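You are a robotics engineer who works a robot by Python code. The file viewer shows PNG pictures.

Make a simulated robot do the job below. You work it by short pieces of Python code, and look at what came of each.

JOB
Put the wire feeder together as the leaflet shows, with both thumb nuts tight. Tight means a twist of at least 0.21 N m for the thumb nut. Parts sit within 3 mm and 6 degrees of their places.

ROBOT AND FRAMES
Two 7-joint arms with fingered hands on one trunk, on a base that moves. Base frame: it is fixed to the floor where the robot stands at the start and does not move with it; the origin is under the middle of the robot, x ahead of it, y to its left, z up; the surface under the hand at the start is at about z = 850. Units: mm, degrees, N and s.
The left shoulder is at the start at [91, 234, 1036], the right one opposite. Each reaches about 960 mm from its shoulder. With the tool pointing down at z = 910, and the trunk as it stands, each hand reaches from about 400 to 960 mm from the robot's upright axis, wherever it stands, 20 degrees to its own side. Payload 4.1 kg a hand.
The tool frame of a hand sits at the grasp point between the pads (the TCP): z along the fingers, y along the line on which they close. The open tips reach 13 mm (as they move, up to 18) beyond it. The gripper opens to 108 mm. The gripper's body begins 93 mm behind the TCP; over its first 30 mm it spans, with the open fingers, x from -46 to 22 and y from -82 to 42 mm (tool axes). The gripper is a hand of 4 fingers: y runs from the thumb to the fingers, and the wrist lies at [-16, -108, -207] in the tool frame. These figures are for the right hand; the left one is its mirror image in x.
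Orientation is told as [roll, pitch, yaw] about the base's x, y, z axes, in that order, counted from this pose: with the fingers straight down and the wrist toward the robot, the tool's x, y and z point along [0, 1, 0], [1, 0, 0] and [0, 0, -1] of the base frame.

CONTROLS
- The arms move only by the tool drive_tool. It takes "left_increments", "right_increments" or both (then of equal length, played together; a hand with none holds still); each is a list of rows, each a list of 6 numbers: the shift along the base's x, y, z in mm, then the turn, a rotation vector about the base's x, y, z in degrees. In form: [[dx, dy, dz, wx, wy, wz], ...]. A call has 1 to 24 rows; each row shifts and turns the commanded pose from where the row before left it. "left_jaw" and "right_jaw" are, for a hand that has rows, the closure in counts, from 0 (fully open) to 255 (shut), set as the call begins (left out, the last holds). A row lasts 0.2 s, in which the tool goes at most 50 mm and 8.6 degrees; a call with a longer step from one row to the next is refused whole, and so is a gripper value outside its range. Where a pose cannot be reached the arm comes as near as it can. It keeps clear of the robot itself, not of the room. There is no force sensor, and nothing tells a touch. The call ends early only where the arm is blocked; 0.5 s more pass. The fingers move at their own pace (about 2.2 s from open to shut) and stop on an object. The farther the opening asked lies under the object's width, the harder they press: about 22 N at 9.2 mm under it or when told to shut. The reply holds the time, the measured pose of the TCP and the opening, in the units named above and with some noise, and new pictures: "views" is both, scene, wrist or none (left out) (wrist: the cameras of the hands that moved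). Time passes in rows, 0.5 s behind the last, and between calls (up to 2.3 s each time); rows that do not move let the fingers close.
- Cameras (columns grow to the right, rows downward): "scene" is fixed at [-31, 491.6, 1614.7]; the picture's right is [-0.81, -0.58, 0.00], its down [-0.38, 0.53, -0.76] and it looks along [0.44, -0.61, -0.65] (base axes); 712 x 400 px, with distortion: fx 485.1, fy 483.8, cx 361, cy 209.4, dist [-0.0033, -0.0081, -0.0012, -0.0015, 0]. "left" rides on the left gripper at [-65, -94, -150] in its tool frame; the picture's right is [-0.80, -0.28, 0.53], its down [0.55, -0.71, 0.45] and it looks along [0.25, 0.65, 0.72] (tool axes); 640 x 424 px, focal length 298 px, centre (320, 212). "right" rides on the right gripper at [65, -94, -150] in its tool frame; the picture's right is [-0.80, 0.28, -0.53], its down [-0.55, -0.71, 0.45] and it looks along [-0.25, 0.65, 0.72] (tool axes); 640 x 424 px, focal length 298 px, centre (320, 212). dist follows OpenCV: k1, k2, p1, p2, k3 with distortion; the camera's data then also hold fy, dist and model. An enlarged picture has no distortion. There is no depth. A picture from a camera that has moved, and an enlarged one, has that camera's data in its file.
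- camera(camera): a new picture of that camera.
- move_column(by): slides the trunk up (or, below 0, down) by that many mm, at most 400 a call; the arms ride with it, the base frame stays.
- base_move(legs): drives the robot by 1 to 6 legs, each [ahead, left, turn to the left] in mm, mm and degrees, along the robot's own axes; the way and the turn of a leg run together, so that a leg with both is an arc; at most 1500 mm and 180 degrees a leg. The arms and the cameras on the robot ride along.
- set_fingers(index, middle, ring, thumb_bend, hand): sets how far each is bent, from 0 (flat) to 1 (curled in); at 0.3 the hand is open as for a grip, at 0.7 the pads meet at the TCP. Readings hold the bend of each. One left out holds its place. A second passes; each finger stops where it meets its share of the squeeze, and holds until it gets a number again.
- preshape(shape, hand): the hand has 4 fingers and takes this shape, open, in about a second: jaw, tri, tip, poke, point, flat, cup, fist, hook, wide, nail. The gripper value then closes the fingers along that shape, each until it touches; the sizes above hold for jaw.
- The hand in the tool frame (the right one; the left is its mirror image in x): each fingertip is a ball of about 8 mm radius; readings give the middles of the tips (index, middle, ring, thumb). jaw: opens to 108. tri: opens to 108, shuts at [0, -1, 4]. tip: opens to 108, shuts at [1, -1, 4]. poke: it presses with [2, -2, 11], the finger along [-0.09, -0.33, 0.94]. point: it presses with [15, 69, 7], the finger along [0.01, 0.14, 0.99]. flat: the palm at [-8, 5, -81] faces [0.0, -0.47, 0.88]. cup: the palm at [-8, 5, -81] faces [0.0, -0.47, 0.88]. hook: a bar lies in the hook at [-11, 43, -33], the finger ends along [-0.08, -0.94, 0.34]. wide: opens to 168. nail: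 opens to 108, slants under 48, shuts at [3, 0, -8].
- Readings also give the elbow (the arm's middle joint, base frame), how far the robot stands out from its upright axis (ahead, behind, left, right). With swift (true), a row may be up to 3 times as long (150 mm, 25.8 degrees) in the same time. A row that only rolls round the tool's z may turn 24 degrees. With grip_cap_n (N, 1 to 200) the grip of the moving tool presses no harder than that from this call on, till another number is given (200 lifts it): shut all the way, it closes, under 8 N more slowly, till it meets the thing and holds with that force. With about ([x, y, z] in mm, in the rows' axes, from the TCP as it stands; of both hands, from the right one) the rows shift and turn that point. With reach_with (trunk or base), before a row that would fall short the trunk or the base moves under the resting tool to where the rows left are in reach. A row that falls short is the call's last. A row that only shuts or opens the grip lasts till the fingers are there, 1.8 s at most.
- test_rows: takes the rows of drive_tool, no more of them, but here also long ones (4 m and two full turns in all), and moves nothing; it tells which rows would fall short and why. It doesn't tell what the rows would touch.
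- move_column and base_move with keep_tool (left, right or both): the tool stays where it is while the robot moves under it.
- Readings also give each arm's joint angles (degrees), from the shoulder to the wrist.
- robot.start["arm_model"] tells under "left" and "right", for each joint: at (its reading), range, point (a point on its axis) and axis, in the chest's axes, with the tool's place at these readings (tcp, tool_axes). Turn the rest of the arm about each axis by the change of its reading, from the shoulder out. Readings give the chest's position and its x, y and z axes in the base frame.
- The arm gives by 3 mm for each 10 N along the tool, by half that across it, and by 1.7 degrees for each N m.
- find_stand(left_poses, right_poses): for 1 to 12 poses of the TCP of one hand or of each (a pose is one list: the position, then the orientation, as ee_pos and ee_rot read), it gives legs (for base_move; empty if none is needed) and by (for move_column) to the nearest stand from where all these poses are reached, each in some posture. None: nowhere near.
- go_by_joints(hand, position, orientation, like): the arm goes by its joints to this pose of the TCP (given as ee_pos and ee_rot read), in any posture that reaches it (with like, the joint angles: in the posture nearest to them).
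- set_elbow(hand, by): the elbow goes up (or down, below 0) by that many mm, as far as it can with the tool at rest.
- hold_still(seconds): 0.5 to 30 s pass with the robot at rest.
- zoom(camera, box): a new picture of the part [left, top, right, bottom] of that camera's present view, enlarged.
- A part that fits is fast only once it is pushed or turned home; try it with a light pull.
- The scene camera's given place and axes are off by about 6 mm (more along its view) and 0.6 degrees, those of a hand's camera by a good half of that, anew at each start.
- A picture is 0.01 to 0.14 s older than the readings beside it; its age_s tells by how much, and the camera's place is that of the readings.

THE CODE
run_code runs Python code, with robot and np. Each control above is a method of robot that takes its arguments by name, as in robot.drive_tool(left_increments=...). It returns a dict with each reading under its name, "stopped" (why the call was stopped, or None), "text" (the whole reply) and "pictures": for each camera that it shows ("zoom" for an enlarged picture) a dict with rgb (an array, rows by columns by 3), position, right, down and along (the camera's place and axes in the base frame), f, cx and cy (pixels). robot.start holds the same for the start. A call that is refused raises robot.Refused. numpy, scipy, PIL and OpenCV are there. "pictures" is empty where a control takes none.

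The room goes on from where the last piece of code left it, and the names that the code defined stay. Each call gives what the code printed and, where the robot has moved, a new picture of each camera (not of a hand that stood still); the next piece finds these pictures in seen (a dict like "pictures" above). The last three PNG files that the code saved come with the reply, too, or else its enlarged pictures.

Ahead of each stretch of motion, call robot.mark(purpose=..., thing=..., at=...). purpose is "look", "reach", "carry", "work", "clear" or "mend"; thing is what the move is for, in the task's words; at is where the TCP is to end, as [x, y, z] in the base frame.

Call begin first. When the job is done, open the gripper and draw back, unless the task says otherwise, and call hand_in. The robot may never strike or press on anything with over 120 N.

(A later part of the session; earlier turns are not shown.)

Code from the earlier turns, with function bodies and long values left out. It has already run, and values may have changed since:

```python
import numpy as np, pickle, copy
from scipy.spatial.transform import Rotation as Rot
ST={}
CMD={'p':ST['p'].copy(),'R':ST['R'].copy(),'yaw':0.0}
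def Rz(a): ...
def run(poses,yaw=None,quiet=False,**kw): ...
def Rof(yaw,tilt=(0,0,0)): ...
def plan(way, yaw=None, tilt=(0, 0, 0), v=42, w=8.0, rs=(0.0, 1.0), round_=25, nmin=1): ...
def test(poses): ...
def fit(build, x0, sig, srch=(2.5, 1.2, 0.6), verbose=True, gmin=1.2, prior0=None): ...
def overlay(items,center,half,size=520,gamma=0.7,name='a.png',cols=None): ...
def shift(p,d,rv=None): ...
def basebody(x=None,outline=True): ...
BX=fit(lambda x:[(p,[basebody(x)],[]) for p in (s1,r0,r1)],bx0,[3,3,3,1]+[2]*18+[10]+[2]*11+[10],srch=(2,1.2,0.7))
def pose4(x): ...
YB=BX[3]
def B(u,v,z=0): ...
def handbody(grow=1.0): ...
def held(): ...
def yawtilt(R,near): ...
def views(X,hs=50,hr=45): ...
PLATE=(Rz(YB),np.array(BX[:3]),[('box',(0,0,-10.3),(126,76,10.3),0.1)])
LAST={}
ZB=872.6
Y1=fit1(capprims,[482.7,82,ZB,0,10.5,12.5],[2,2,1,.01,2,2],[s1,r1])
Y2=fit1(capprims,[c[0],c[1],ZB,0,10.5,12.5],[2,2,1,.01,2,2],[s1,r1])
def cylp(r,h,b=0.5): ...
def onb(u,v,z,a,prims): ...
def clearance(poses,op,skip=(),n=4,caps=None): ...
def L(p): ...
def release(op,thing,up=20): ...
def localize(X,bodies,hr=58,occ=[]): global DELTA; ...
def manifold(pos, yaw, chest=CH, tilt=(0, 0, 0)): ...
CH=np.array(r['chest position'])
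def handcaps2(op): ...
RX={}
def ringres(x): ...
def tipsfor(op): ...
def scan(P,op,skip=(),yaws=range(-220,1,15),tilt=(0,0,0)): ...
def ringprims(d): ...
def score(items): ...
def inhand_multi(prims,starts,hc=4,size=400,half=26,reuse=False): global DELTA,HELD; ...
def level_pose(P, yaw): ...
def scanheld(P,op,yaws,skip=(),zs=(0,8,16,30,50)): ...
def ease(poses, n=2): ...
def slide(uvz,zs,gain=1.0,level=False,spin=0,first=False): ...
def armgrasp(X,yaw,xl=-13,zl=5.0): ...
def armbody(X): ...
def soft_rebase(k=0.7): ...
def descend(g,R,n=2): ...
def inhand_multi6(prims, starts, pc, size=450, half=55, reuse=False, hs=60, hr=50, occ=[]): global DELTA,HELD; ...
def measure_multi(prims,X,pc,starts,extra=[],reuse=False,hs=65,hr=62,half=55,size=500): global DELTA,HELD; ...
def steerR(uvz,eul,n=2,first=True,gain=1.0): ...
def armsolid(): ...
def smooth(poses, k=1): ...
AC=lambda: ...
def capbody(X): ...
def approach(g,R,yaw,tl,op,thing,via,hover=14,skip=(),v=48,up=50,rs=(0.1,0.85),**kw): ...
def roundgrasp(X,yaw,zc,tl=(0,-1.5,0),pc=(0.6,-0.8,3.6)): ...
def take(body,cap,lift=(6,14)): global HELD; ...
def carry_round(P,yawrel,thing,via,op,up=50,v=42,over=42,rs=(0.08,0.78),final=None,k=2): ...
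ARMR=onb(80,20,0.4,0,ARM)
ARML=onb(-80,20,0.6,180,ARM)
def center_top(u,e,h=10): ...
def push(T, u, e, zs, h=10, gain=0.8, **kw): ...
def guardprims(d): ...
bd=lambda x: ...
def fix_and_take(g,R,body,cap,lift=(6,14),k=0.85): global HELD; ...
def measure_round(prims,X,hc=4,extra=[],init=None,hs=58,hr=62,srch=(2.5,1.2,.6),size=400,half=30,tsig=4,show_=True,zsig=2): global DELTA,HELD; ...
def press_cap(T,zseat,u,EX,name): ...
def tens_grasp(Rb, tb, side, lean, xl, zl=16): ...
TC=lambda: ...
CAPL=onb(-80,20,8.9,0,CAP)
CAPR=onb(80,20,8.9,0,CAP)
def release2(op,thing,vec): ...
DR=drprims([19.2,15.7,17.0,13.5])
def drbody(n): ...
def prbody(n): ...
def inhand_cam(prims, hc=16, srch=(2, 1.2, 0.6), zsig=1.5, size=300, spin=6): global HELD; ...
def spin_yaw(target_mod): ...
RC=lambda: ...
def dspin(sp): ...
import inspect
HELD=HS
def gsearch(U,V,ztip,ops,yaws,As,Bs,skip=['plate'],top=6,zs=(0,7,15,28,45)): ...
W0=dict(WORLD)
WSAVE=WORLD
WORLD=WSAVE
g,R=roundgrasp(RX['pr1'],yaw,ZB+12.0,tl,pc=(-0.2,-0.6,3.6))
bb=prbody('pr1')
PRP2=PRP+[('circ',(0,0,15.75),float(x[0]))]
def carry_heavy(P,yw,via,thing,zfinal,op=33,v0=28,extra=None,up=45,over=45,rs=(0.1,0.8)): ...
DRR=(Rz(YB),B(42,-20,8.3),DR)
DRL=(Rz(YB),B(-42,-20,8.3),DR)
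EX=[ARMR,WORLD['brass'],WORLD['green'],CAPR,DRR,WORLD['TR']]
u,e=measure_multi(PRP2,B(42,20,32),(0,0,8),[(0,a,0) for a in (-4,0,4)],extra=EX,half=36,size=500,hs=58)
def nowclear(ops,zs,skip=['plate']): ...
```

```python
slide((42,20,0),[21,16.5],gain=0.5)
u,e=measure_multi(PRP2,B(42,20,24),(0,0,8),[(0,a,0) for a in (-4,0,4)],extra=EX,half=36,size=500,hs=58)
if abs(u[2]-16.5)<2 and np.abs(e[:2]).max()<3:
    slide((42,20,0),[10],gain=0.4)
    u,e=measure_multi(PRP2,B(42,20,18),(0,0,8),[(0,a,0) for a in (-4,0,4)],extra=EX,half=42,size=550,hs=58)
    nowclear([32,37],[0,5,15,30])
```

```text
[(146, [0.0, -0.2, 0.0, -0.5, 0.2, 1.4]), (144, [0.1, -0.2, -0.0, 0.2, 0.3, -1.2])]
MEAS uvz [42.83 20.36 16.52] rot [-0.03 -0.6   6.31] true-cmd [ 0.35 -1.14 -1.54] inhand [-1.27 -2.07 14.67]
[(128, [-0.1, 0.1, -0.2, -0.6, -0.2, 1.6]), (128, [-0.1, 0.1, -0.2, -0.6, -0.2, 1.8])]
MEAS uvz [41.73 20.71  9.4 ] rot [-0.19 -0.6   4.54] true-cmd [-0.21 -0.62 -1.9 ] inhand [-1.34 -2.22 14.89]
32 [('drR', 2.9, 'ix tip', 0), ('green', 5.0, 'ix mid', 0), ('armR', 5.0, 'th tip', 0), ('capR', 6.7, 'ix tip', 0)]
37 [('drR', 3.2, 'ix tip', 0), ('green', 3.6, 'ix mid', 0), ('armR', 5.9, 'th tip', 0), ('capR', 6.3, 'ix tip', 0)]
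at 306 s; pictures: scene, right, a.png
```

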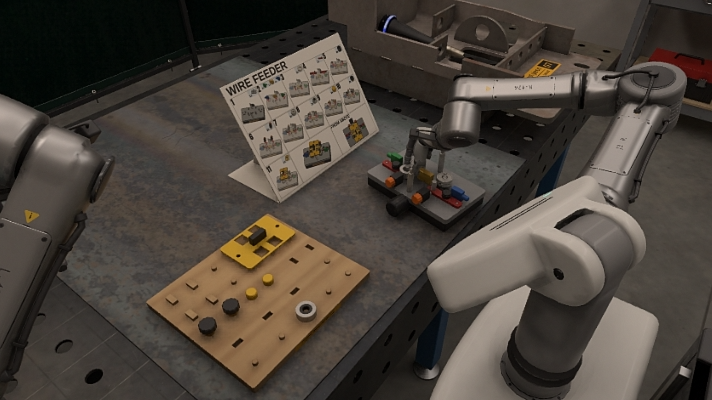

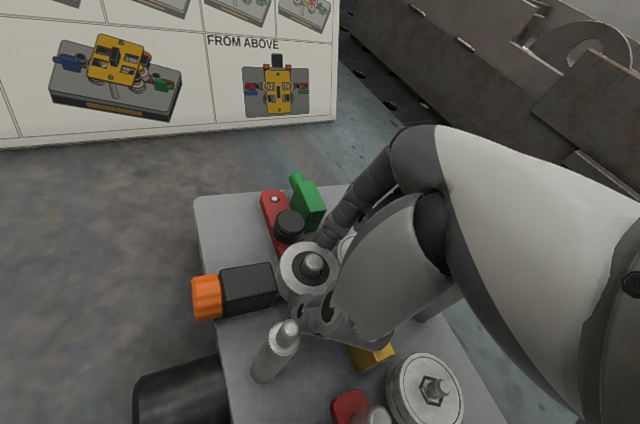

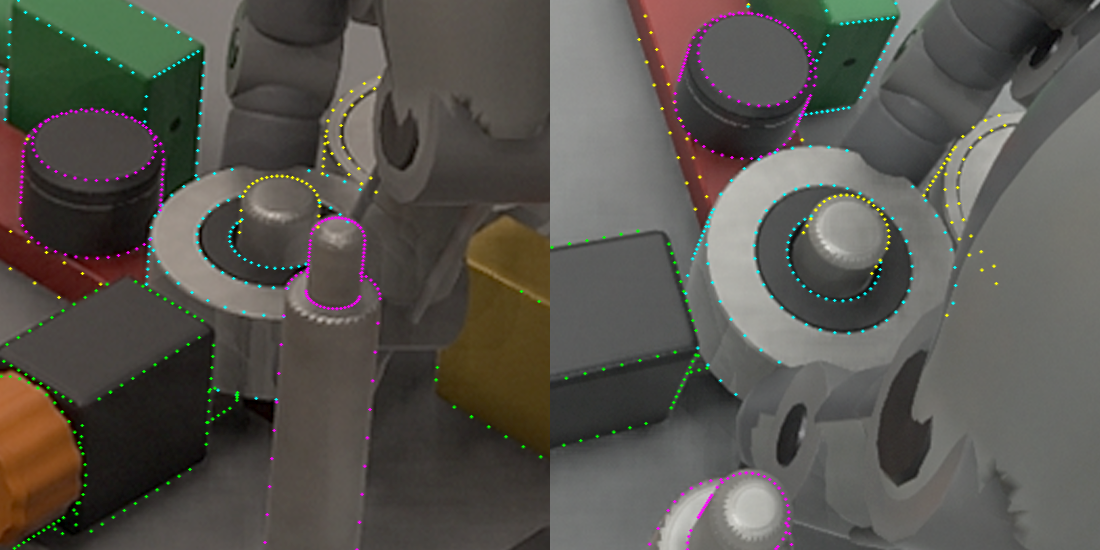

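```python
release(36,'pressure roll',up=26)
WORLD['prR']=onb(42,20,7.6,0,cylp(19.3,16))
HSAVE=HELD
def measure_static(prims,uvz,extra,half=34,hc=8,spin=0,size=450,starts=(-1.5,0,1.5)):
    global HELD
    Rw,tw=Rz(YB+spin),B(*uvz); X=tw+[0,0,hc]
    ps,pr=views(X,58,62); H=[handbody(0.5),PLATE]; fixed=[basebody()]+extra
    d0=fit(lambda x:[(shift(pr,x[:3],x[3:]),fixed,H+[(Rw,tw,prims)])],np.zeros(6),[1.5]*3+[.15]*3,srch=(3,1.5,.8),verbose=False); pr2=shift(pr,d0[:3],d0[3:])
    def part(x): Rr=Rot.from_rotvec([x[3],x[4],0],degrees=True).as_matrix()@Rw; return (Rr,X+x[:3]-Rr@[0,0,hc],prims)
    def build(x): return [(ps,[part(x)],H+fixed),(pr2,[part(x)],H+fixed)]
    res=[]
    for s in starts:
        x=fit(build,np.r_[0,0,s,0,0],[1.5,1.5,2,3,3],srch=(2,1.2,.7),verbose=False,prior0=np.zeros(5)); res.append((score(build(x)),x))
    res.sort(key=lambda a:-a[0]); x=res[0][1]; R_,t_,_=part(x); u=Rz(-YB)@(t_-BX[:3])
    print('STATIC uvz',u,'lean',np.degrees(np.arcsin((Rz(-YB)@R_[:,2])[:2])),[(round(s),round(x[2],1)) for s,x in res],'delta',d0[:3])
    overlay([(a,b+fixed,H) for a,b,c in build(x)],X,half,size=size); return u,d0[:3]
u,dd=measure_static(PRP2,(42,20,7.6),EX)
for yw in (-80,-100,-120,-155):
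    print(yw,manifold(np.r_[RX['pr2'][:2],888],yw,CH,(-18,-1.5,0)))
print(manifold(B(-42,20,25),YB-144,CH,(-18,-1.5,0)))
```

```text
t 307.9 stop None | tcp [ 419.86 -354.91  950.5 ] rpy [ 16.33  -2.82 -49.52] | cmd-diff [-1.06 -1.1  -1.67] [ 0.17 -0.03  0.49] | open 38.5 tips [0.0, 26.7, 3.9] [-2.2, -27.8, 2.9] q [  96.  116. -101.  115. -113.   54.  -96.]
STATIC uvz [41.85 20.79  8.46] lean [-0.39 -0.36] [(114, np.float64(0.9)), (114, np.float64(0.9)), (114, np.float64(0.9))] delta [0.59 0.58 0.31]
-80 [(-145, 2, 3, 1365), (-130, 17, 3, 1331), (-115, 20, 6, 1279), (-100, 7, 6, 1218), (-85, -4, 6, 1149), (-70, -18, 6, 1077), (-55, -32, 6, 1005), (-40, -47, 6, 940), (5, -129, 5, 890), (20, -132, 5, 937)]
-100 [(-145, 2, 3, 1349), (-130, 17, 3, 1312), (-115, 18, 6, 1261), (-100, 7, 6, 1203), (-85, -3, 6, 1139), (-70, -15, 6, 1071), (-55, -28, 6, 1002), (-40, -43, 6, 940), (-25, -58, 6, 894), (20, -135, 5, 914)]
-120 [(-145, 2, 3, 1336), (-130, 17, 3, 1296), (-115, 20, 6, 1247), (-100, 10, 6, 1191), (-85, 0, 6, 1130), (-70, -9, 6, 1067), (-55, -21, 6, 1001), (-40, -35, 6, 940), (-25, -49, 6, 892), (20, -98, 6, 886)]
-155 [(-145, 2, 3, 1324), (-130, 17, 3, 1281), (-115, 30, 6, 1232), (-100, 23, 6, 1180), (-85, 15, 6, 1124), (-70, 6, 6, 1065), (-55, -3, 6, 1004), (-40, -15, 6, 944), (-25, -29, 6, 892), (-10, -44, 6, 858), (5, -59, 6, 845)]
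[(-145, 2, 3, 1275), (-130, 7, 6, 1250), (-115, 3, 6, 1227), (-100, 0, 6, 1206), (-85, -4, 6, 1184), (-70, -9, 6, 1161), (-55, -13, 6, 1135), (-40, -19, 6, 1104), (-25, -27, 6, 1066), (-10, -36, 6, 1021), (5, -47, 6, 975)]
at 308 s; pictures: scene, right, a.png
```

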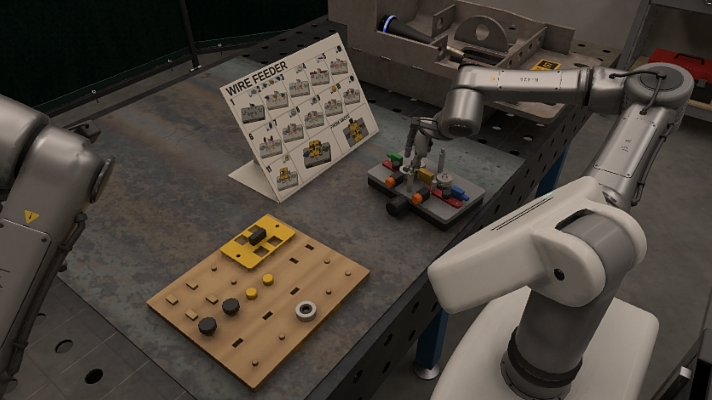

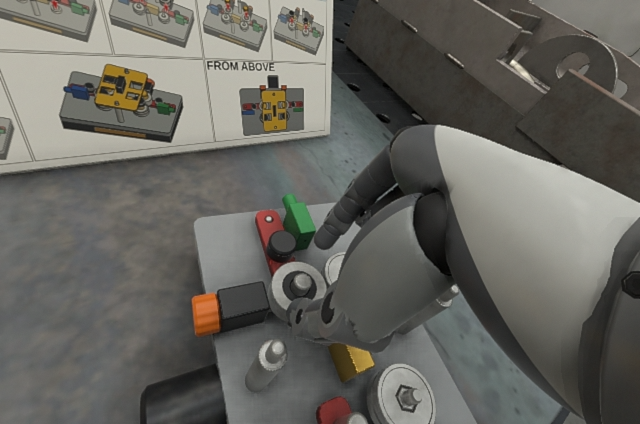

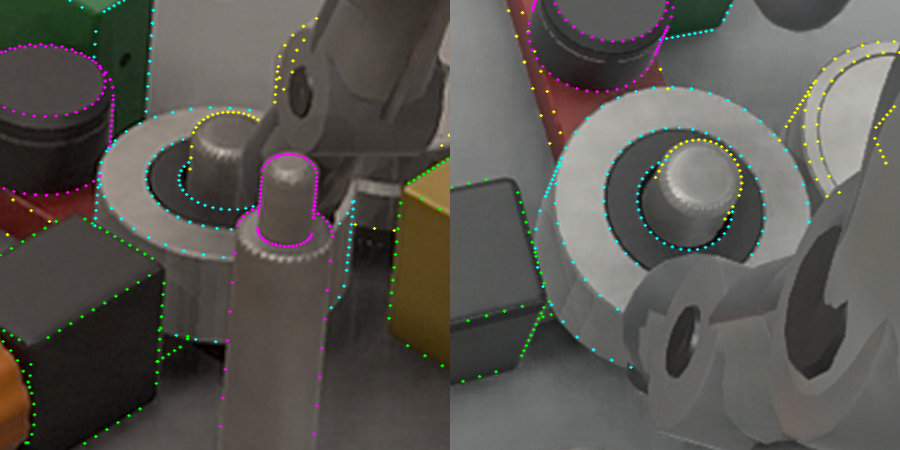

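```python
W0['prR']=WORLD['prR']; WORLD=W0
for a in (-18,-14,-10,-6,10,18):
  for b in (-1.5,4,-6):
    out=[]
    for dz in (2,5):
        rL=gsearch(-42,20,8+11.7+dz,[38],range(-128,-150,-2),(a,),(b,)); out.append(rL[0])
    m=max(x[1] for x in manifold(B(-42,20,25),YB+out[0][1],CH,(a,b,0))[:4])
    print(a,b,'margin',m,[(o[0],o[1],o[4],o[5]) for o in out])
WORLD=WSAVE
```

```text
-18 -1.5 margin 7 [(2.1, -142, 'base4', 'th base'), (3.8, -144, 'blue', 'ix mid')]
-18 4 margin 11 [(2.0, -138, 'TL', 'th tip'), (2.7, -140, 'blue', 'ix mid')]
-18 -6 margin 4 [(3.1, -148, 'base4', 'th base'), (3.8, -148, 'base4', 'th base')]
-14 -1.5 margin 8 [(1.1, -144, 'base4', 'th base'), (3.0, -146, 'blue', 'ix mid')]
-14 4 margin 12 [(1.8, -138, 'TL', 'th tip'), (2.4, -140, 'blue', 'ix mid')]
-14 -6 margin 5 [(0.1, -148, 'base4', 'th base'), (1.1, -148, 'base4', 'th base')]
-10 -1.5 margin 9 [(0.2, -148, 'blue', 'ix mid'), (2.3, -148, 'blue', 'ix mid')]
-10 4 margin 13 [(1.7, -138, 'TL', 'th tip'), (2.1, -138, 'TL', 'th tip')]
-10 -6 margin 6 [(-2.7, -148, 'base4', 'th base'), (-1.5, -148, 'base4', 'th base')]
-6 -1.5 margin 10 [(-1.1, -148, 'base4', 'th base'), (0.6, -148, 'base4', 'th base')]
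-6 4 margin 14 [(1.6, -138, 'TL', 'th tip'), (1.9, -138, 'TL', 'th tip')]
-6 -6 margin 7 [(-5.3, -148, 'base4', 'th base'), (-3.9, -148, 'base4', 'th base')]
10 -1.5 margin 13 [(0.3, -136, 'TL', 'th tip'), (1.4, -138, 'TL', 'th tip')]
10 4 margin 16 [(0.2, -136, 'TL', 'th tip'), (0.9, -138, 'blue', 'ix mid')]
10 -6 margin 11 [(-0.4, -134, 'base4', 'th base'), (-0.4, -134, 'TL', 'th tip')]
18 -1.5 margin 13 [(0.7, -138, 'blue', 'ix mid'), (2.1, -140, 'TL', 'th tip')]
18 4 margin 16 [(-1.0, -136, 'blue', 'ix mid'), (0.3, -136, 'TL', 'th tip')]
18 -6 margin 11 [(1.1, -138, 'TL', 'th tip'), (1.2, -138, 'TL', 'th tip')]
at 308 s; pictures: none, as the robot has not moved
```

```python
tl=(-19,-2,0)
for yw in (-110,-135,-155):
    g,R=roundgrasp(RX['pr2'],yw,ZB+12.0,tl,pc=(-0.2,-0.6,3.6))
    R2=Rof(YB-144,tl); g2=B(-42,20,10+11.7)-R2@np.array([0,-0.6,3.7])
    chain=[(CMD['p']+[0,0,50],CMD['R']),(np.array([400,-150,990.]),Rof((yw-50)/2,(0,0,0))),(g+[0,0,60],R),(g,R),(g+[0,0,60],R),(np.array([350,-150,990.]),Rof((yw-155)/2,tl)),(g2+[0,0,70],R2),(g2,R2)]
    print(yw,test(chain))
    print(clearance([(g,R),(g+[0,0,20],R)],0,caps=handcaps2(49),skip=['pr2']))
```

```text
-110 every row is in reach
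right fingertips at the last pose, as now bent (base frame): [[315.0, -349.0, 920.0], [350.0, -344.0, 977.0], [347.0, -329.0, 990.0], [364.0, -324.0, 920.0]]
[('board', 4.0, 'th tip', 0), ('nut1', 70.1, 'th base', 0), ('y2', 74.7, 'th base', 0), ('y1', 86.8, 'th base', 0)]
-135 every row is in reach
right fingertips at the last pose, as now bent (base frame): [[315.0, -349.0, 920.0], [350.0, -344.0, 977.0], [347.0, -329.0, 990.0], [364.0, -324.0, 920.0]]
[('board', 4.0, 'th tip', 0), ('y2', 63.2, 'th base', 0), ('nut1', 66.9, 'th base', 0), ('y1', 70.2, 'th base', 0)]
-155 every row is in reach
right fingertips at the last pose, as now bent (base frame): [[315.0, -349.0, 920.0], [350.0, -344.0, 977.0], [347.0, -329.0, 990.0], [364.0, -324.0, 920.0]]
[('board', 4.0, 'th tip', 0), ('y2', 58.6, 'th mid', 0), ('y1', 61.0, 'th base', 0), ('nut1', 72.8, 'th base', 0)]
at 308 s; pictures: scene
```

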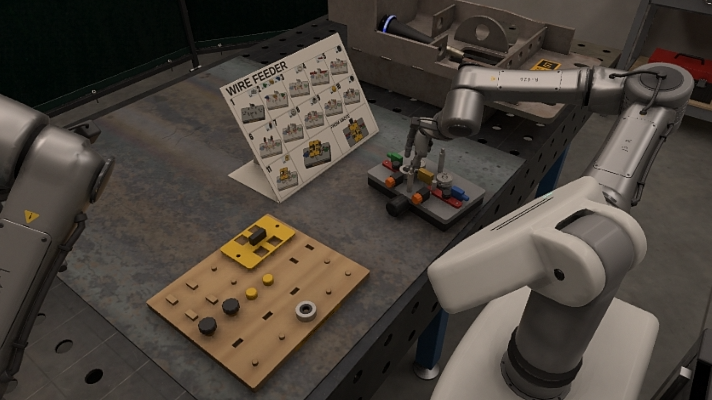

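```python
del WORLD['pr2']
yaw=-135
g,R=roundgrasp(RX['pr2'],yaw,ZB+12.0,tl,pc=(-0.2,-0.6,3.6))
r=approach(g,R,yaw,tl,47,'pressure roll',[np.array([410,-250,1005.]),np.array([375,20,970.])],hover=16,up=45,rs=(0.12,0.88))
d=localize(np.r_[RX['pr2'][:2],ZB+12],[(*pose4(RX['pr2']),PRP2)],40)
```

```text
every row is in reach [('base4', 12.1, 'th tip', 0), ('base3', 12.7, 'th tip', 0), ('armR', 33.6, 'th tip', 0), ('prR', 35.0, 'th tip', 0)]
t 312.3 stop None | tcp [369.57  94.73 902.62] rpy [ -19.03   -1.92 -134.29] | cmd-diff [-0.29 -2.35 -1.33] [ 0.05 -0.01  0.38] | open 49.0 tips [-0.2, 33.0, 4.9] [-2.6, -32.2, 2.4] q [ 108.   40. -115.   92.  -41.   94.    0.]
delta [-0.44  0.18  0.05  0.02  0.02 -0.01] true-cmd [-0.73 -2.18 -1.28] n 132 tips [[344.71  72.44 899.22]
 [389.25 120.17 900.18]]
at 312 s; pictures: scene, right, 880_zoom.png
```

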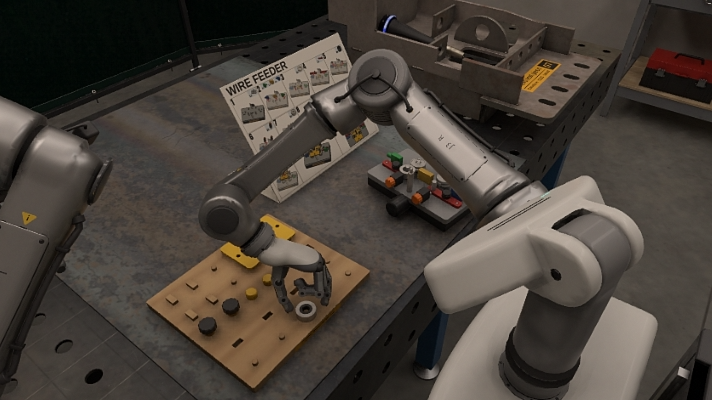

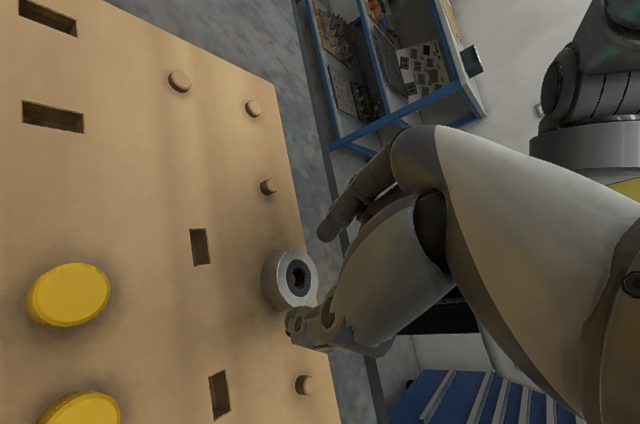

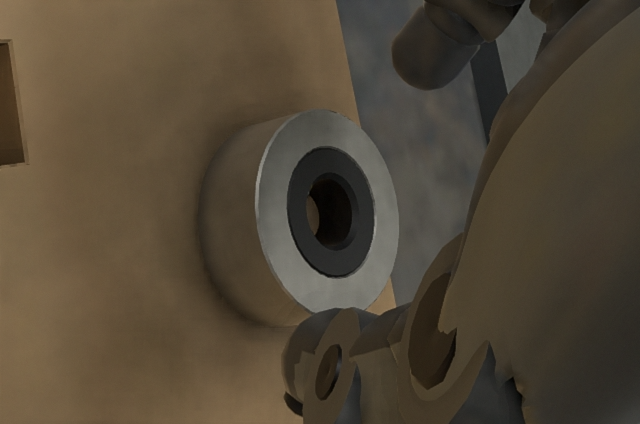

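```python
off=ST['p']+DELTA-CMD['p']
descend(g-off*[0.7,0.7,0.7],R)
bb=(*pose4(RX['pr2']),PRP2)
d=localize(np.r_[RX['pr2'][:2],ZB+12],[bb],40)
print(g, ST['p']+DELTA-g)
overlay(LAST['loc'],np.r_[RX['pr2'][:2],ZB+12],36,size=450)
```

```text
delta [-0.24 -0.   -0.06  0.02  0.03  0.  ] true-cmd [-2.16 -2.28 -2.03] n 126 tips [[343.79  73.86 883.42]
 [388.34 121.59 884.28]]
[369.86  97.08 887.96] [-1.64 -0.76 -1.13]
at 313 s; pictures: scene, right, a.png
```

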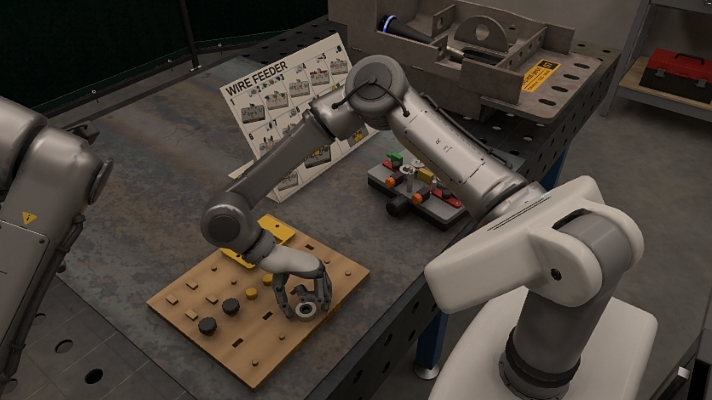

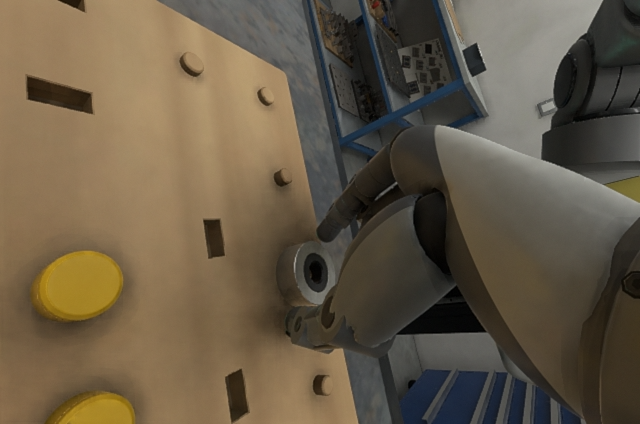

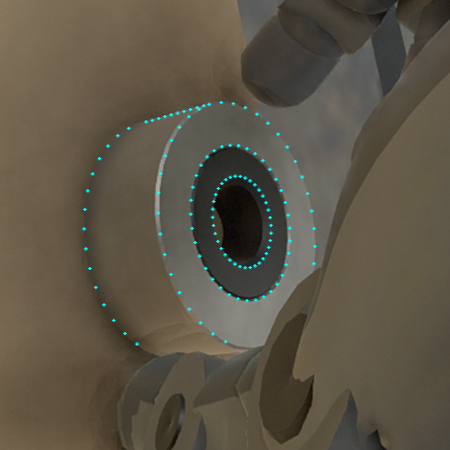

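```python
fix_and_take(g-[0,0,0.3],R,(bb[0],bb[1]),200,lift=(3,8))
inhand_multi6(PRP2,[(0,a,0) for a in (-4,0,4)],(0,0,8),half=34)
print(ST['r']['right_fingertips'],ST['r']['right_opening'],held()[1], held()[0][:,2])
scanheld(B(-42,20,11),38,range(-136,-152,-2))
```

```text
t 315.3 stop None | tcp [371.6   97.85 888.98] rpy [ -19.14   -2.07 -134.25] | cmd-diff [-0.17 -1.4  -0.58] [0.01 0.17 0.42] | open 34.1 tips [3.8, 23.1, 4.3] [-1.2, -25.4, 2.4] q [ 106.   39. -115.   91.  -42.   93.    0.]
185.1 [-0.01 -0.77 -0.05  1.07  0.33 -0.42 -0.26 -0.19  0.07]
184.1 [-0.02 -0.76 -0.05  1.33  0.32  0.53 -0.25 -0.21  0.08]
inhand [ 4.25 -0.86 14.4 ] world euler [ 0.6  -1.01  0.08] [371.67  98.51 880.11]
[[2.6, 22.1, 3.4], [-8.9, -1.6, -62.5], [-28.0, -4.8, -71.9], [-1.2, -25.4, 2.4]] 33.2 [371.93  98.7  880.04] [-0.02 -0.01  1.  ]
-136 ('base4', -2.8, 'th base'); -138 ('base4', -1.6, 'th base'); -140 ('base4', -0.2, 'th base'); -142 ('base4', 1.2, 'th base'); -144 ('base4', 2.6, 'th base'); -146 ('blue', 2.8, 'ix mid'); -148 ('blue', 2.2, 'ix mid'); -150 ('blue', 1.5, 'ix mid');
at 316 s; pictures: scene, right, a.png
```

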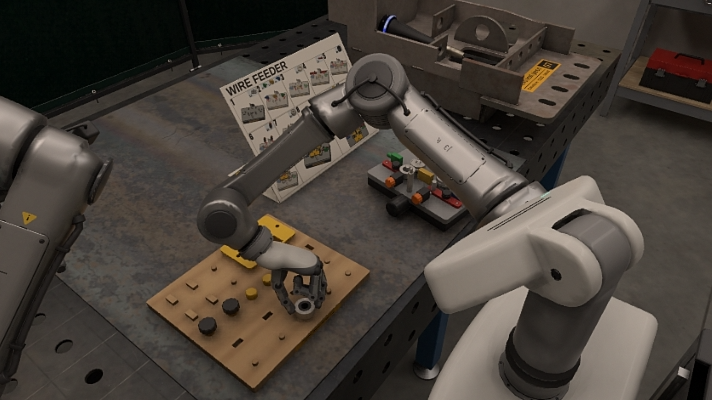

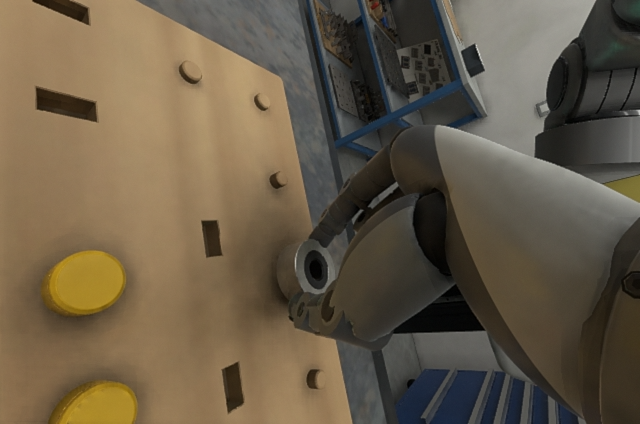

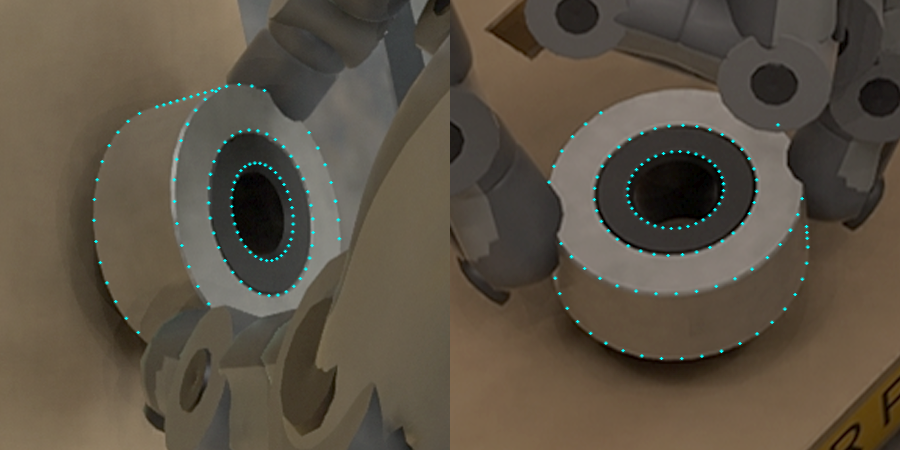

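```python
carry_heavy(B(-42,20,38),YB-145,[np.array([365,0,975.]),np.array([345,-250,1008.])],'pressure roll',11,v0=26,over=48)
EX=[ARML,WORLD['brass'],WORLD['blue'],CAPL,DRL,WORLD['TL']]
u,e=measure_multi(PRP2,B(-42,20,40),(0,0,8),[(0,a,0) for a in (-4,0,4)],extra=EX,half=38,size=550,hs=58)
print(ST['r']['right_fingertips'])
```

```text
27 24 every row is in reach [('base4', 23.6, 'th tip', 16), ('base3', 30.2, 'th tip', 16), ('armL', 44.4, np.int64(18), 16), ('TL', 51.3, np.int64(18), 16)] [('TL', 4.0, 'th tip', 5), ('base4', 4.2, 'th base', 5), ('blue', 4.5, 'ix mid', 5), ('capL', 4.5, 'ix tip', 5)] [-19.39  -3.17  -0.  ]
t 322.2 stop None | tcp [ 339.31 -338.91  951.96] rpy [ -19.24   -3.16 -154.81] | cmd-diff [-0.52 -1.73 -1.16] [-0.19 -0.02  0.43] | open 32.2 tips [2.9, 24.0, 3.7] [-1.6, -24.5, 1.9] q [ 112.   86. -135.   81.  -62.  111.  -32.]
[(160, [-0.3, -0.1, -0.8, 0.6, 1.0, -0.3]), (160, [-0.3, -0.1, -0.8, 0.7, 1.0, -0.3])]
MEAS uvz [-42.26  17.83  35.68] rot [-0.34 -1.24 -9.57] true-cmd [-0.53 -1.83 -1.51] inhand [ 4.65 -0.7  15.13]
[[2.9, 24.0, 3.7], [-8.9, -1.6, -62.5], [-26.9, -3.9, -70.7], [-1.6, -24.5, 1.9]]
at 322 s; pictures: scene, right, a.png
```

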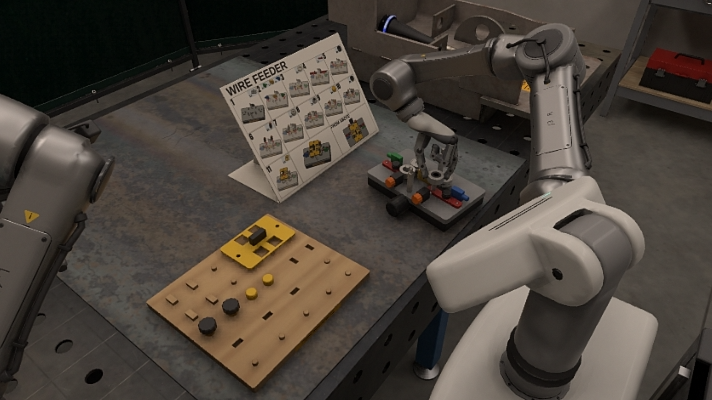

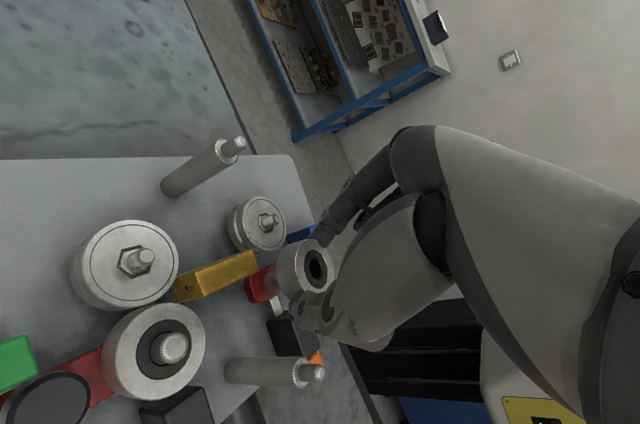

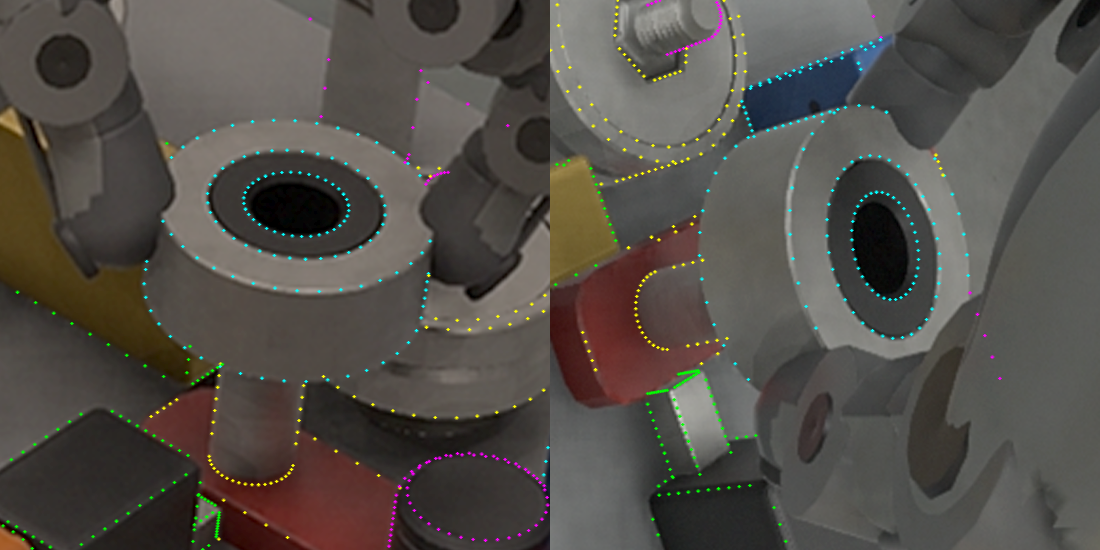

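```python
slide((-42,20.1,0),[34.5],gain=0.9,level=True)
u,e=measure_multi(PRP2,B(-42,20,40),(0,0,8),[(0,a,0) for a in (-3,0,3)],extra=EX,half=38,size=400,hs=58)
if np.hypot(u[0]+42,u[1]-20)<1.2:
    slide((-42,20.1,0),[31,26],gain=0.7)
    u,e=measure_multi(PRP2,B(-42,20,33),(0,0,8),[(0,a,0) for a in (-3,0,3)],extra=EX,half=38,size=550,hs=58)
    for zf in (10,12): print(zf); nowclear([32,37],[zf-u[2],zf+5-u[2],0,15])
print(ST['r']['right_fingertips'])
```

```text
[(158, [-0.4, -0.0, -0.1, -0.2, 0.1, -0.2]), (158, [-0.4, -0.0, -0.1, -0.1, 0.0, -0.0])]
MEAS uvz [-41.52  20.3   34.41] rot [ 0.16 -0.27 -9.34] true-cmd [ 0.37 -1.51 -1.47] inhand [ 4.56 -0.32 15.33]
[(153, [0.3, -0.4, 0.1, -0.2, 0.7, -0.2]), (153, [0.3, -0.4, 0.1, -0.1, 0.6, -0.1])]
MEAS uvz [-42.44  19.52  26.39] rot [-0.27 -0.66 -9.06] true-cmd [-0.65 -1.54 -1.15] inhand [ 5.11 -0.4  15.05]
10
32 [('TL', 3.6, 'th tip', 0), ('base4', 4.4, 'th base', 0), ('capL', 4.6, 'ix tip', 0), ('blue', 4.8, 'ix mid', 0)]
37 [('blue', 3.5, 'ix mid', 0), ('base4', 3.5, 'th base', 0), ('TL', 3.9, 'th tip', 0), ('capL', 3.9, 'ix tip', 0)]
12
32 [('TL', 3.6, 'th tip', 0), ('capL', 4.8, 'ix tip', 0), ('base4', 5.0, 'th base', 0), ('base3', 5.8, 'th mid', 0)]
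37 [('TL', 3.9, 'th tip', 0), ('base3', 4.1, 'th mid', 0), ('base4', 4.1, 'th base', 0), ('capL', 4.2, 'ix tip', 0)]
[[2.9, 23.9, 4.0], [-8.9, -1.6, -62.5], [-26.9, -3.9, -70.7], [-1.6, -24.5, 1.9]]
at 324 s; pictures: scene, right, a.png
```

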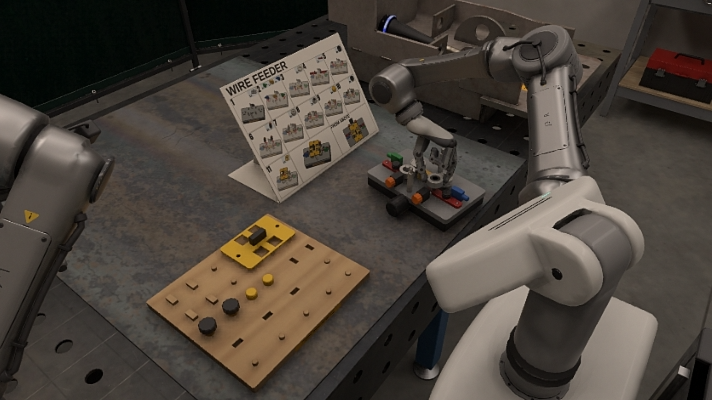

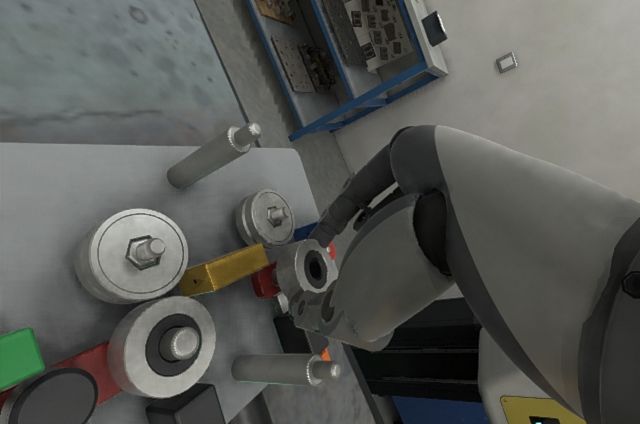

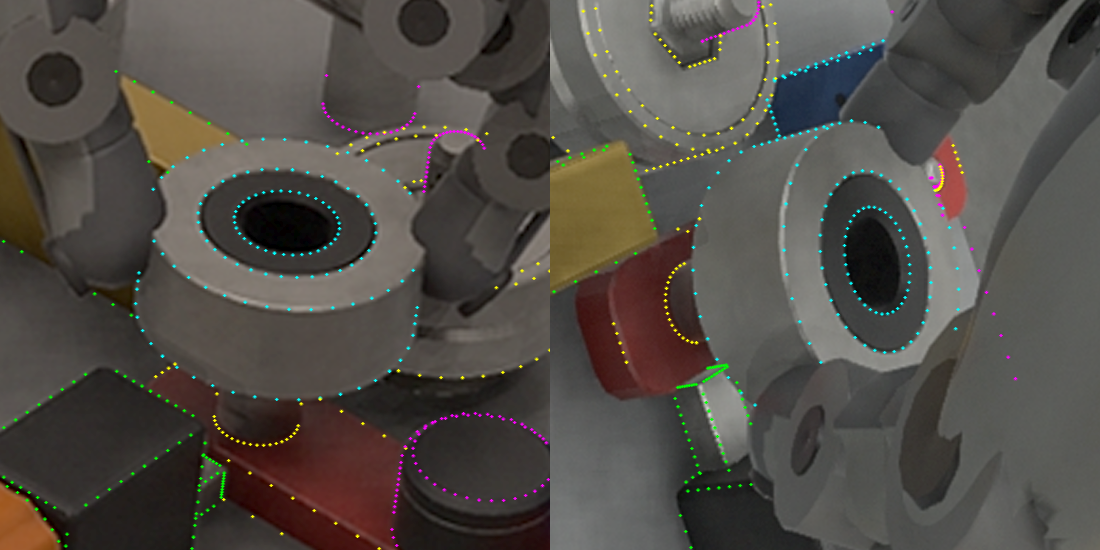

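```python
slide((-42,20.3,0),[21,17],gain=0.7)
u,e=measure_multi(PRP2,B(-42,20,24),(0,0,8),[(0,a,0) for a in (-3,0,3)],extra=EX,half=36,size=400,hs=58)
if abs(u[2]-17)<2 and np.abs(e[:2]).max()<3:
    slide((-42,20.2,0),[10.5],gain=0.5)
    u,e=measure_multi(PRP2,B(-42,20,18),(0,0,8),[(0,a,0) for a in (-3,0,3)],extra=EX,half=48,size=550,hs=58)
    nowclear([32,37],[0,5,15,30])
```

```text
[(154, [0.1, -0.1, -0.1, 0.1, -0.4, -0.3]), (153, [0.1, -0.1, -0.1, 0.2, -0.4, -0.1])]
MEAS uvz [-42.28  20.19  17.11] rot [ 0.13 -0.5  -8.8 ] true-cmd [-0.85 -1.38 -0.98] inhand [ 5.17 -0.47 15.08]
[(133, [-0.3, 0.4, 0.3, -0.3, -0.5, 0.0]), (133, [-0.3, 0.4, 0.3, -0.3, -0.4, 0.1])]
MEAS uvz [-42.28  20.77   9.72] rot [ 0.29  0.18 -8.77] true-cmd [-0.43 -1.25 -2.09] inhand [ 4.51 -0.27 14.99]
32 [('TL', 3.4, 'th tip', 0), ('base4', 3.4, 'th base', 0), ('capL', 4.6, 'ix tip', 0), ('base3', 4.7, 'th mid', 0)]
37 [('base4', 2.5, 'th base', 0), ('base3', 3.0, 'th mid', 0), ('blue', 3.8, 'ix mid', 0), ('capL', 3.8, 'ix tip', 0)]
at 326 s; pictures: scene, right, a.png
```

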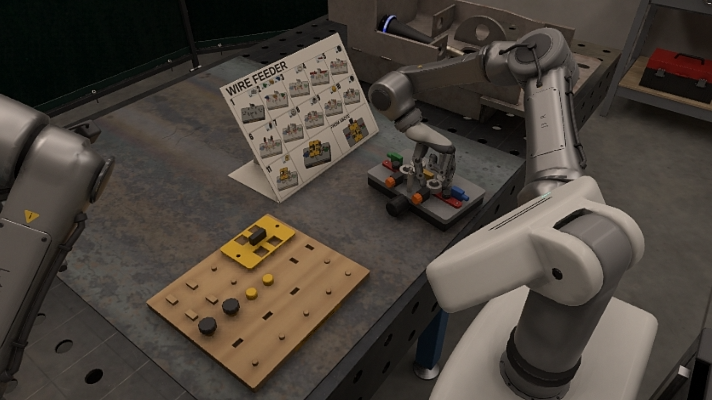

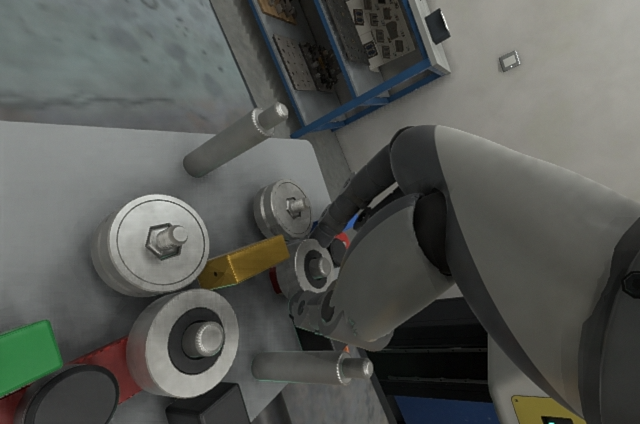

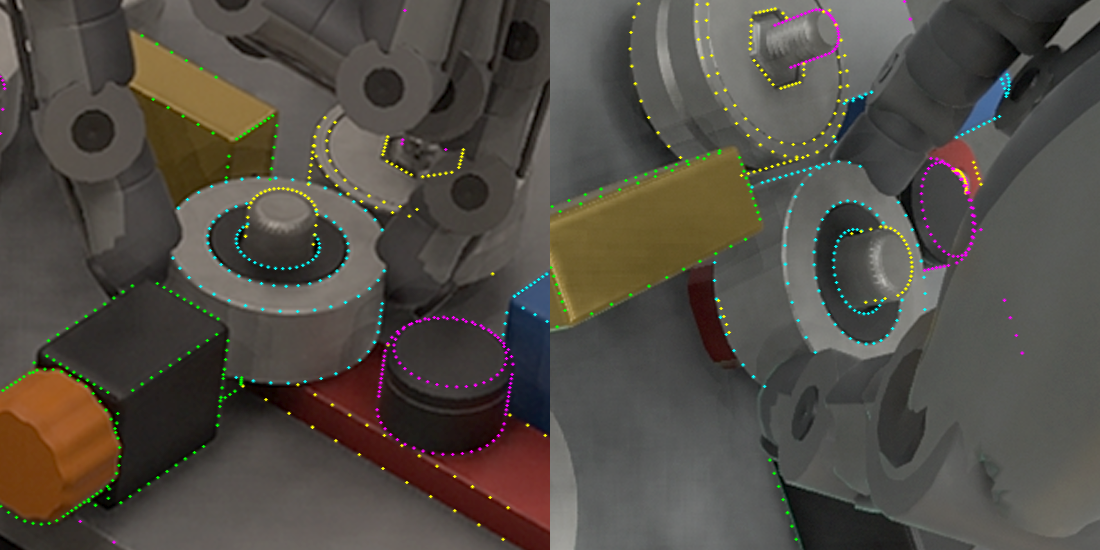

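```python
release(36,'pressure roll',up=26)
WORLD['prL']=onb(-42,20,8.3,0,cylp(19.3,16)); WORLD['prR']=onb(42,20,8.3,0,cylp(19.3,16))
u,dd=measure_static(PRP2,(-42,20,8),EX)
for U in (42,-42):
    print('U',U); scan(B(U,20,25+11),26,yaws=range(0,-230,-10),tilt=(0,-1.5,0))
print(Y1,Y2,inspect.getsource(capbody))
```

```text
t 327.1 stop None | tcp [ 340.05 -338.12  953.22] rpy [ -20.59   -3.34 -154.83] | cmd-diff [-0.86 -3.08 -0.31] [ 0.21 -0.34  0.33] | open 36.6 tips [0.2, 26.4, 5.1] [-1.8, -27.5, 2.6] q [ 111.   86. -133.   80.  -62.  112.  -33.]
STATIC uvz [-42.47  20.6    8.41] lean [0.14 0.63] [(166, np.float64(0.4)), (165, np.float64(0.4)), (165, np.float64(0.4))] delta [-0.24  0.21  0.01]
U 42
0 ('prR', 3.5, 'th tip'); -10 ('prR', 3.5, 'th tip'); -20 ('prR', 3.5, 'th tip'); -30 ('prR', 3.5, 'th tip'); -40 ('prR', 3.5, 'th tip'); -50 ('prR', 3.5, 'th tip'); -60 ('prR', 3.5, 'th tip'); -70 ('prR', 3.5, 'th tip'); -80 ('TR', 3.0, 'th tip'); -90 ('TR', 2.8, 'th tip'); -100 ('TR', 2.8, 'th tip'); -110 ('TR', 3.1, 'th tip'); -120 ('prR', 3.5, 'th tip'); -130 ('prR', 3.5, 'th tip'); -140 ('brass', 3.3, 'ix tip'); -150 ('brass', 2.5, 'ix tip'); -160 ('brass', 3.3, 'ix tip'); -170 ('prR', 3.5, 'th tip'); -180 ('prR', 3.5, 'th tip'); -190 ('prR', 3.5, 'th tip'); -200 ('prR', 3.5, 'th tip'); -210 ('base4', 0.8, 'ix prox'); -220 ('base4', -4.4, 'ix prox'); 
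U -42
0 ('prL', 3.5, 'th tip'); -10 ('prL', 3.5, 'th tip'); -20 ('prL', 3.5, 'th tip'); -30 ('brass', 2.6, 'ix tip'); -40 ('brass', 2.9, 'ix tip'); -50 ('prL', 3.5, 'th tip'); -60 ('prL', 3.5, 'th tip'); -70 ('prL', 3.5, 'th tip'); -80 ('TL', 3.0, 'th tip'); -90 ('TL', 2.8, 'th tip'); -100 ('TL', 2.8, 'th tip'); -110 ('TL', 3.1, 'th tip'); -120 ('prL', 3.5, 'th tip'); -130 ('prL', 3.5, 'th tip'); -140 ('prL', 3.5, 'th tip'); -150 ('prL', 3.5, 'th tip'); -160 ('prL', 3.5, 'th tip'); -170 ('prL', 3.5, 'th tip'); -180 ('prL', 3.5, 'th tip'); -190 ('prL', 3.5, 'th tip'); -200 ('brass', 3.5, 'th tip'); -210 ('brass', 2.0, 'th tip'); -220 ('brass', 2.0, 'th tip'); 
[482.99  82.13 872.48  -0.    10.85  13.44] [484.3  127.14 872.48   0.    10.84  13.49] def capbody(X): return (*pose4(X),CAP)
at 327 s; pictures: scene, right, a.png
```

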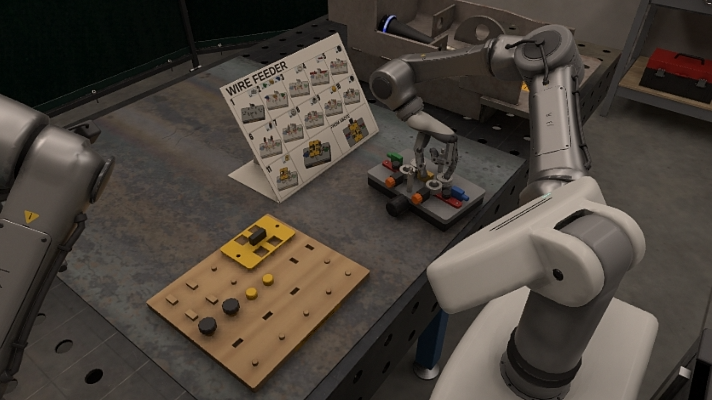

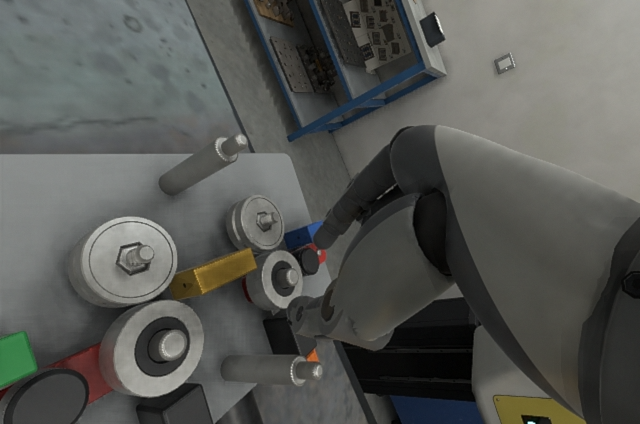

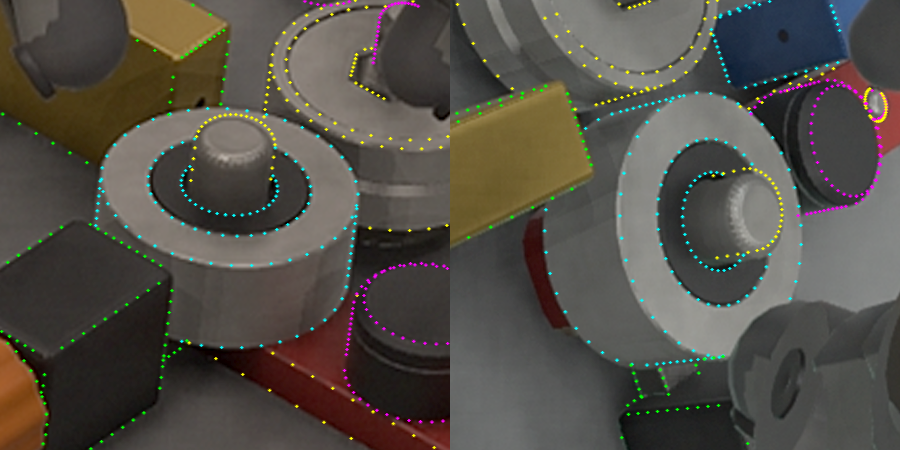

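```python
del WORLD['y1']
yaw=-158; tl=(0,-1.5,0)
g,R=roundgrasp(Y1,yaw,ZB+11,tl)
r=approach(g,R,yaw,tl,31,'yellow cap',[np.array([365,-250,1005.]),np.array([465,10,965.])],hover=14,up=45,rs=(0.15,0.85))
d=localize(np.r_[Y1[:2],ZB+10],[capbody(Y1),capbody(Y2)],58)
overlay(LAST['loc'],np.r_[Y1[:2],ZB+10],50,size=450)
```

```text
every row is in reach [('base4', 15.9, 'th tip', 0), ('guard', 16.8, 'th tip', 15), ('base3', 17.7, 'th tip', 0), ('y2', 19.4, 'th tip', 15)]
t 331.1 stop None | tcp [479.51  82.56 900.23] rpy [   0.04   -1.6  -157.54] | cmd-diff [-2.6   0.14 -0.99] [-0.08  0.07  0.46] | open 31.0 tips [0.4, 24.4, 4.1] [-2.1, -24.0, 2.9] q [ 110.   31. -126.   70.  -36.   96.   13.]
delta [ 0.3  -1.21 -0.61 -0.04 -0.02  0.05] true-cmd [-2.3  -1.06 -1.6 ] n 82 tips [[457.32  71.62 896.2 ]
 [501.1   92.43 896.05]]
at 331 s; pictures: scene, right, a.png
```

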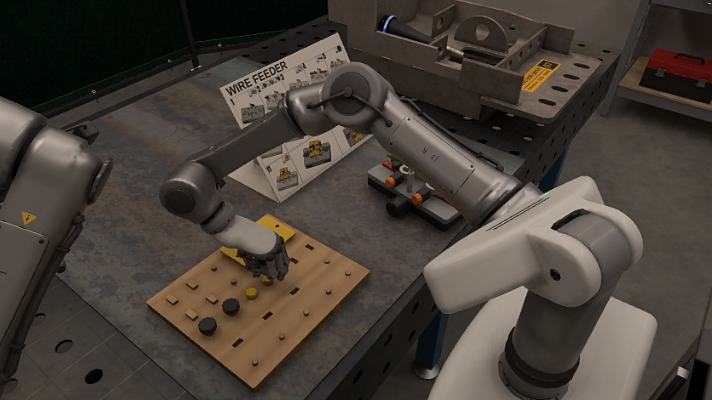

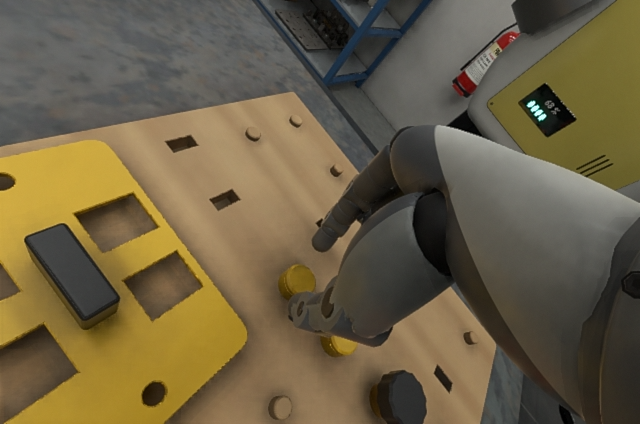

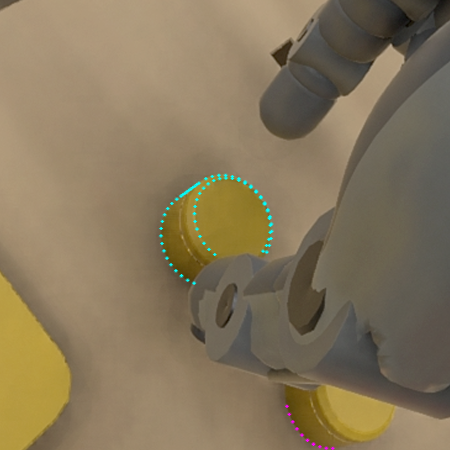

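```python
off=ST['p']+DELTA-CMD['p']
descend(g-off*[0.8,0.8,0.8],R)
d=localize(np.r_[Y1[:2],ZB+10],[capbody(Y1),capbody(Y2)],58)
print(g, ST['p']+DELTA-g)
overlay(LAST['loc'],np.r_[Y1[:2],ZB+10],36,size=450)
```

```text
delta [ 0.44 -0.46 -1.28 -0.01 -0.05  0.01] true-cmd [-1.11 -1.04 -2.49] n 91 tips [[460.34  72.48 882.63]
 [504.12  93.32 882.41]]
[482.11  82.42 887.22] [ 0.72 -0.19 -1.21]
at 332 s; pictures: scene, right, a.png
```

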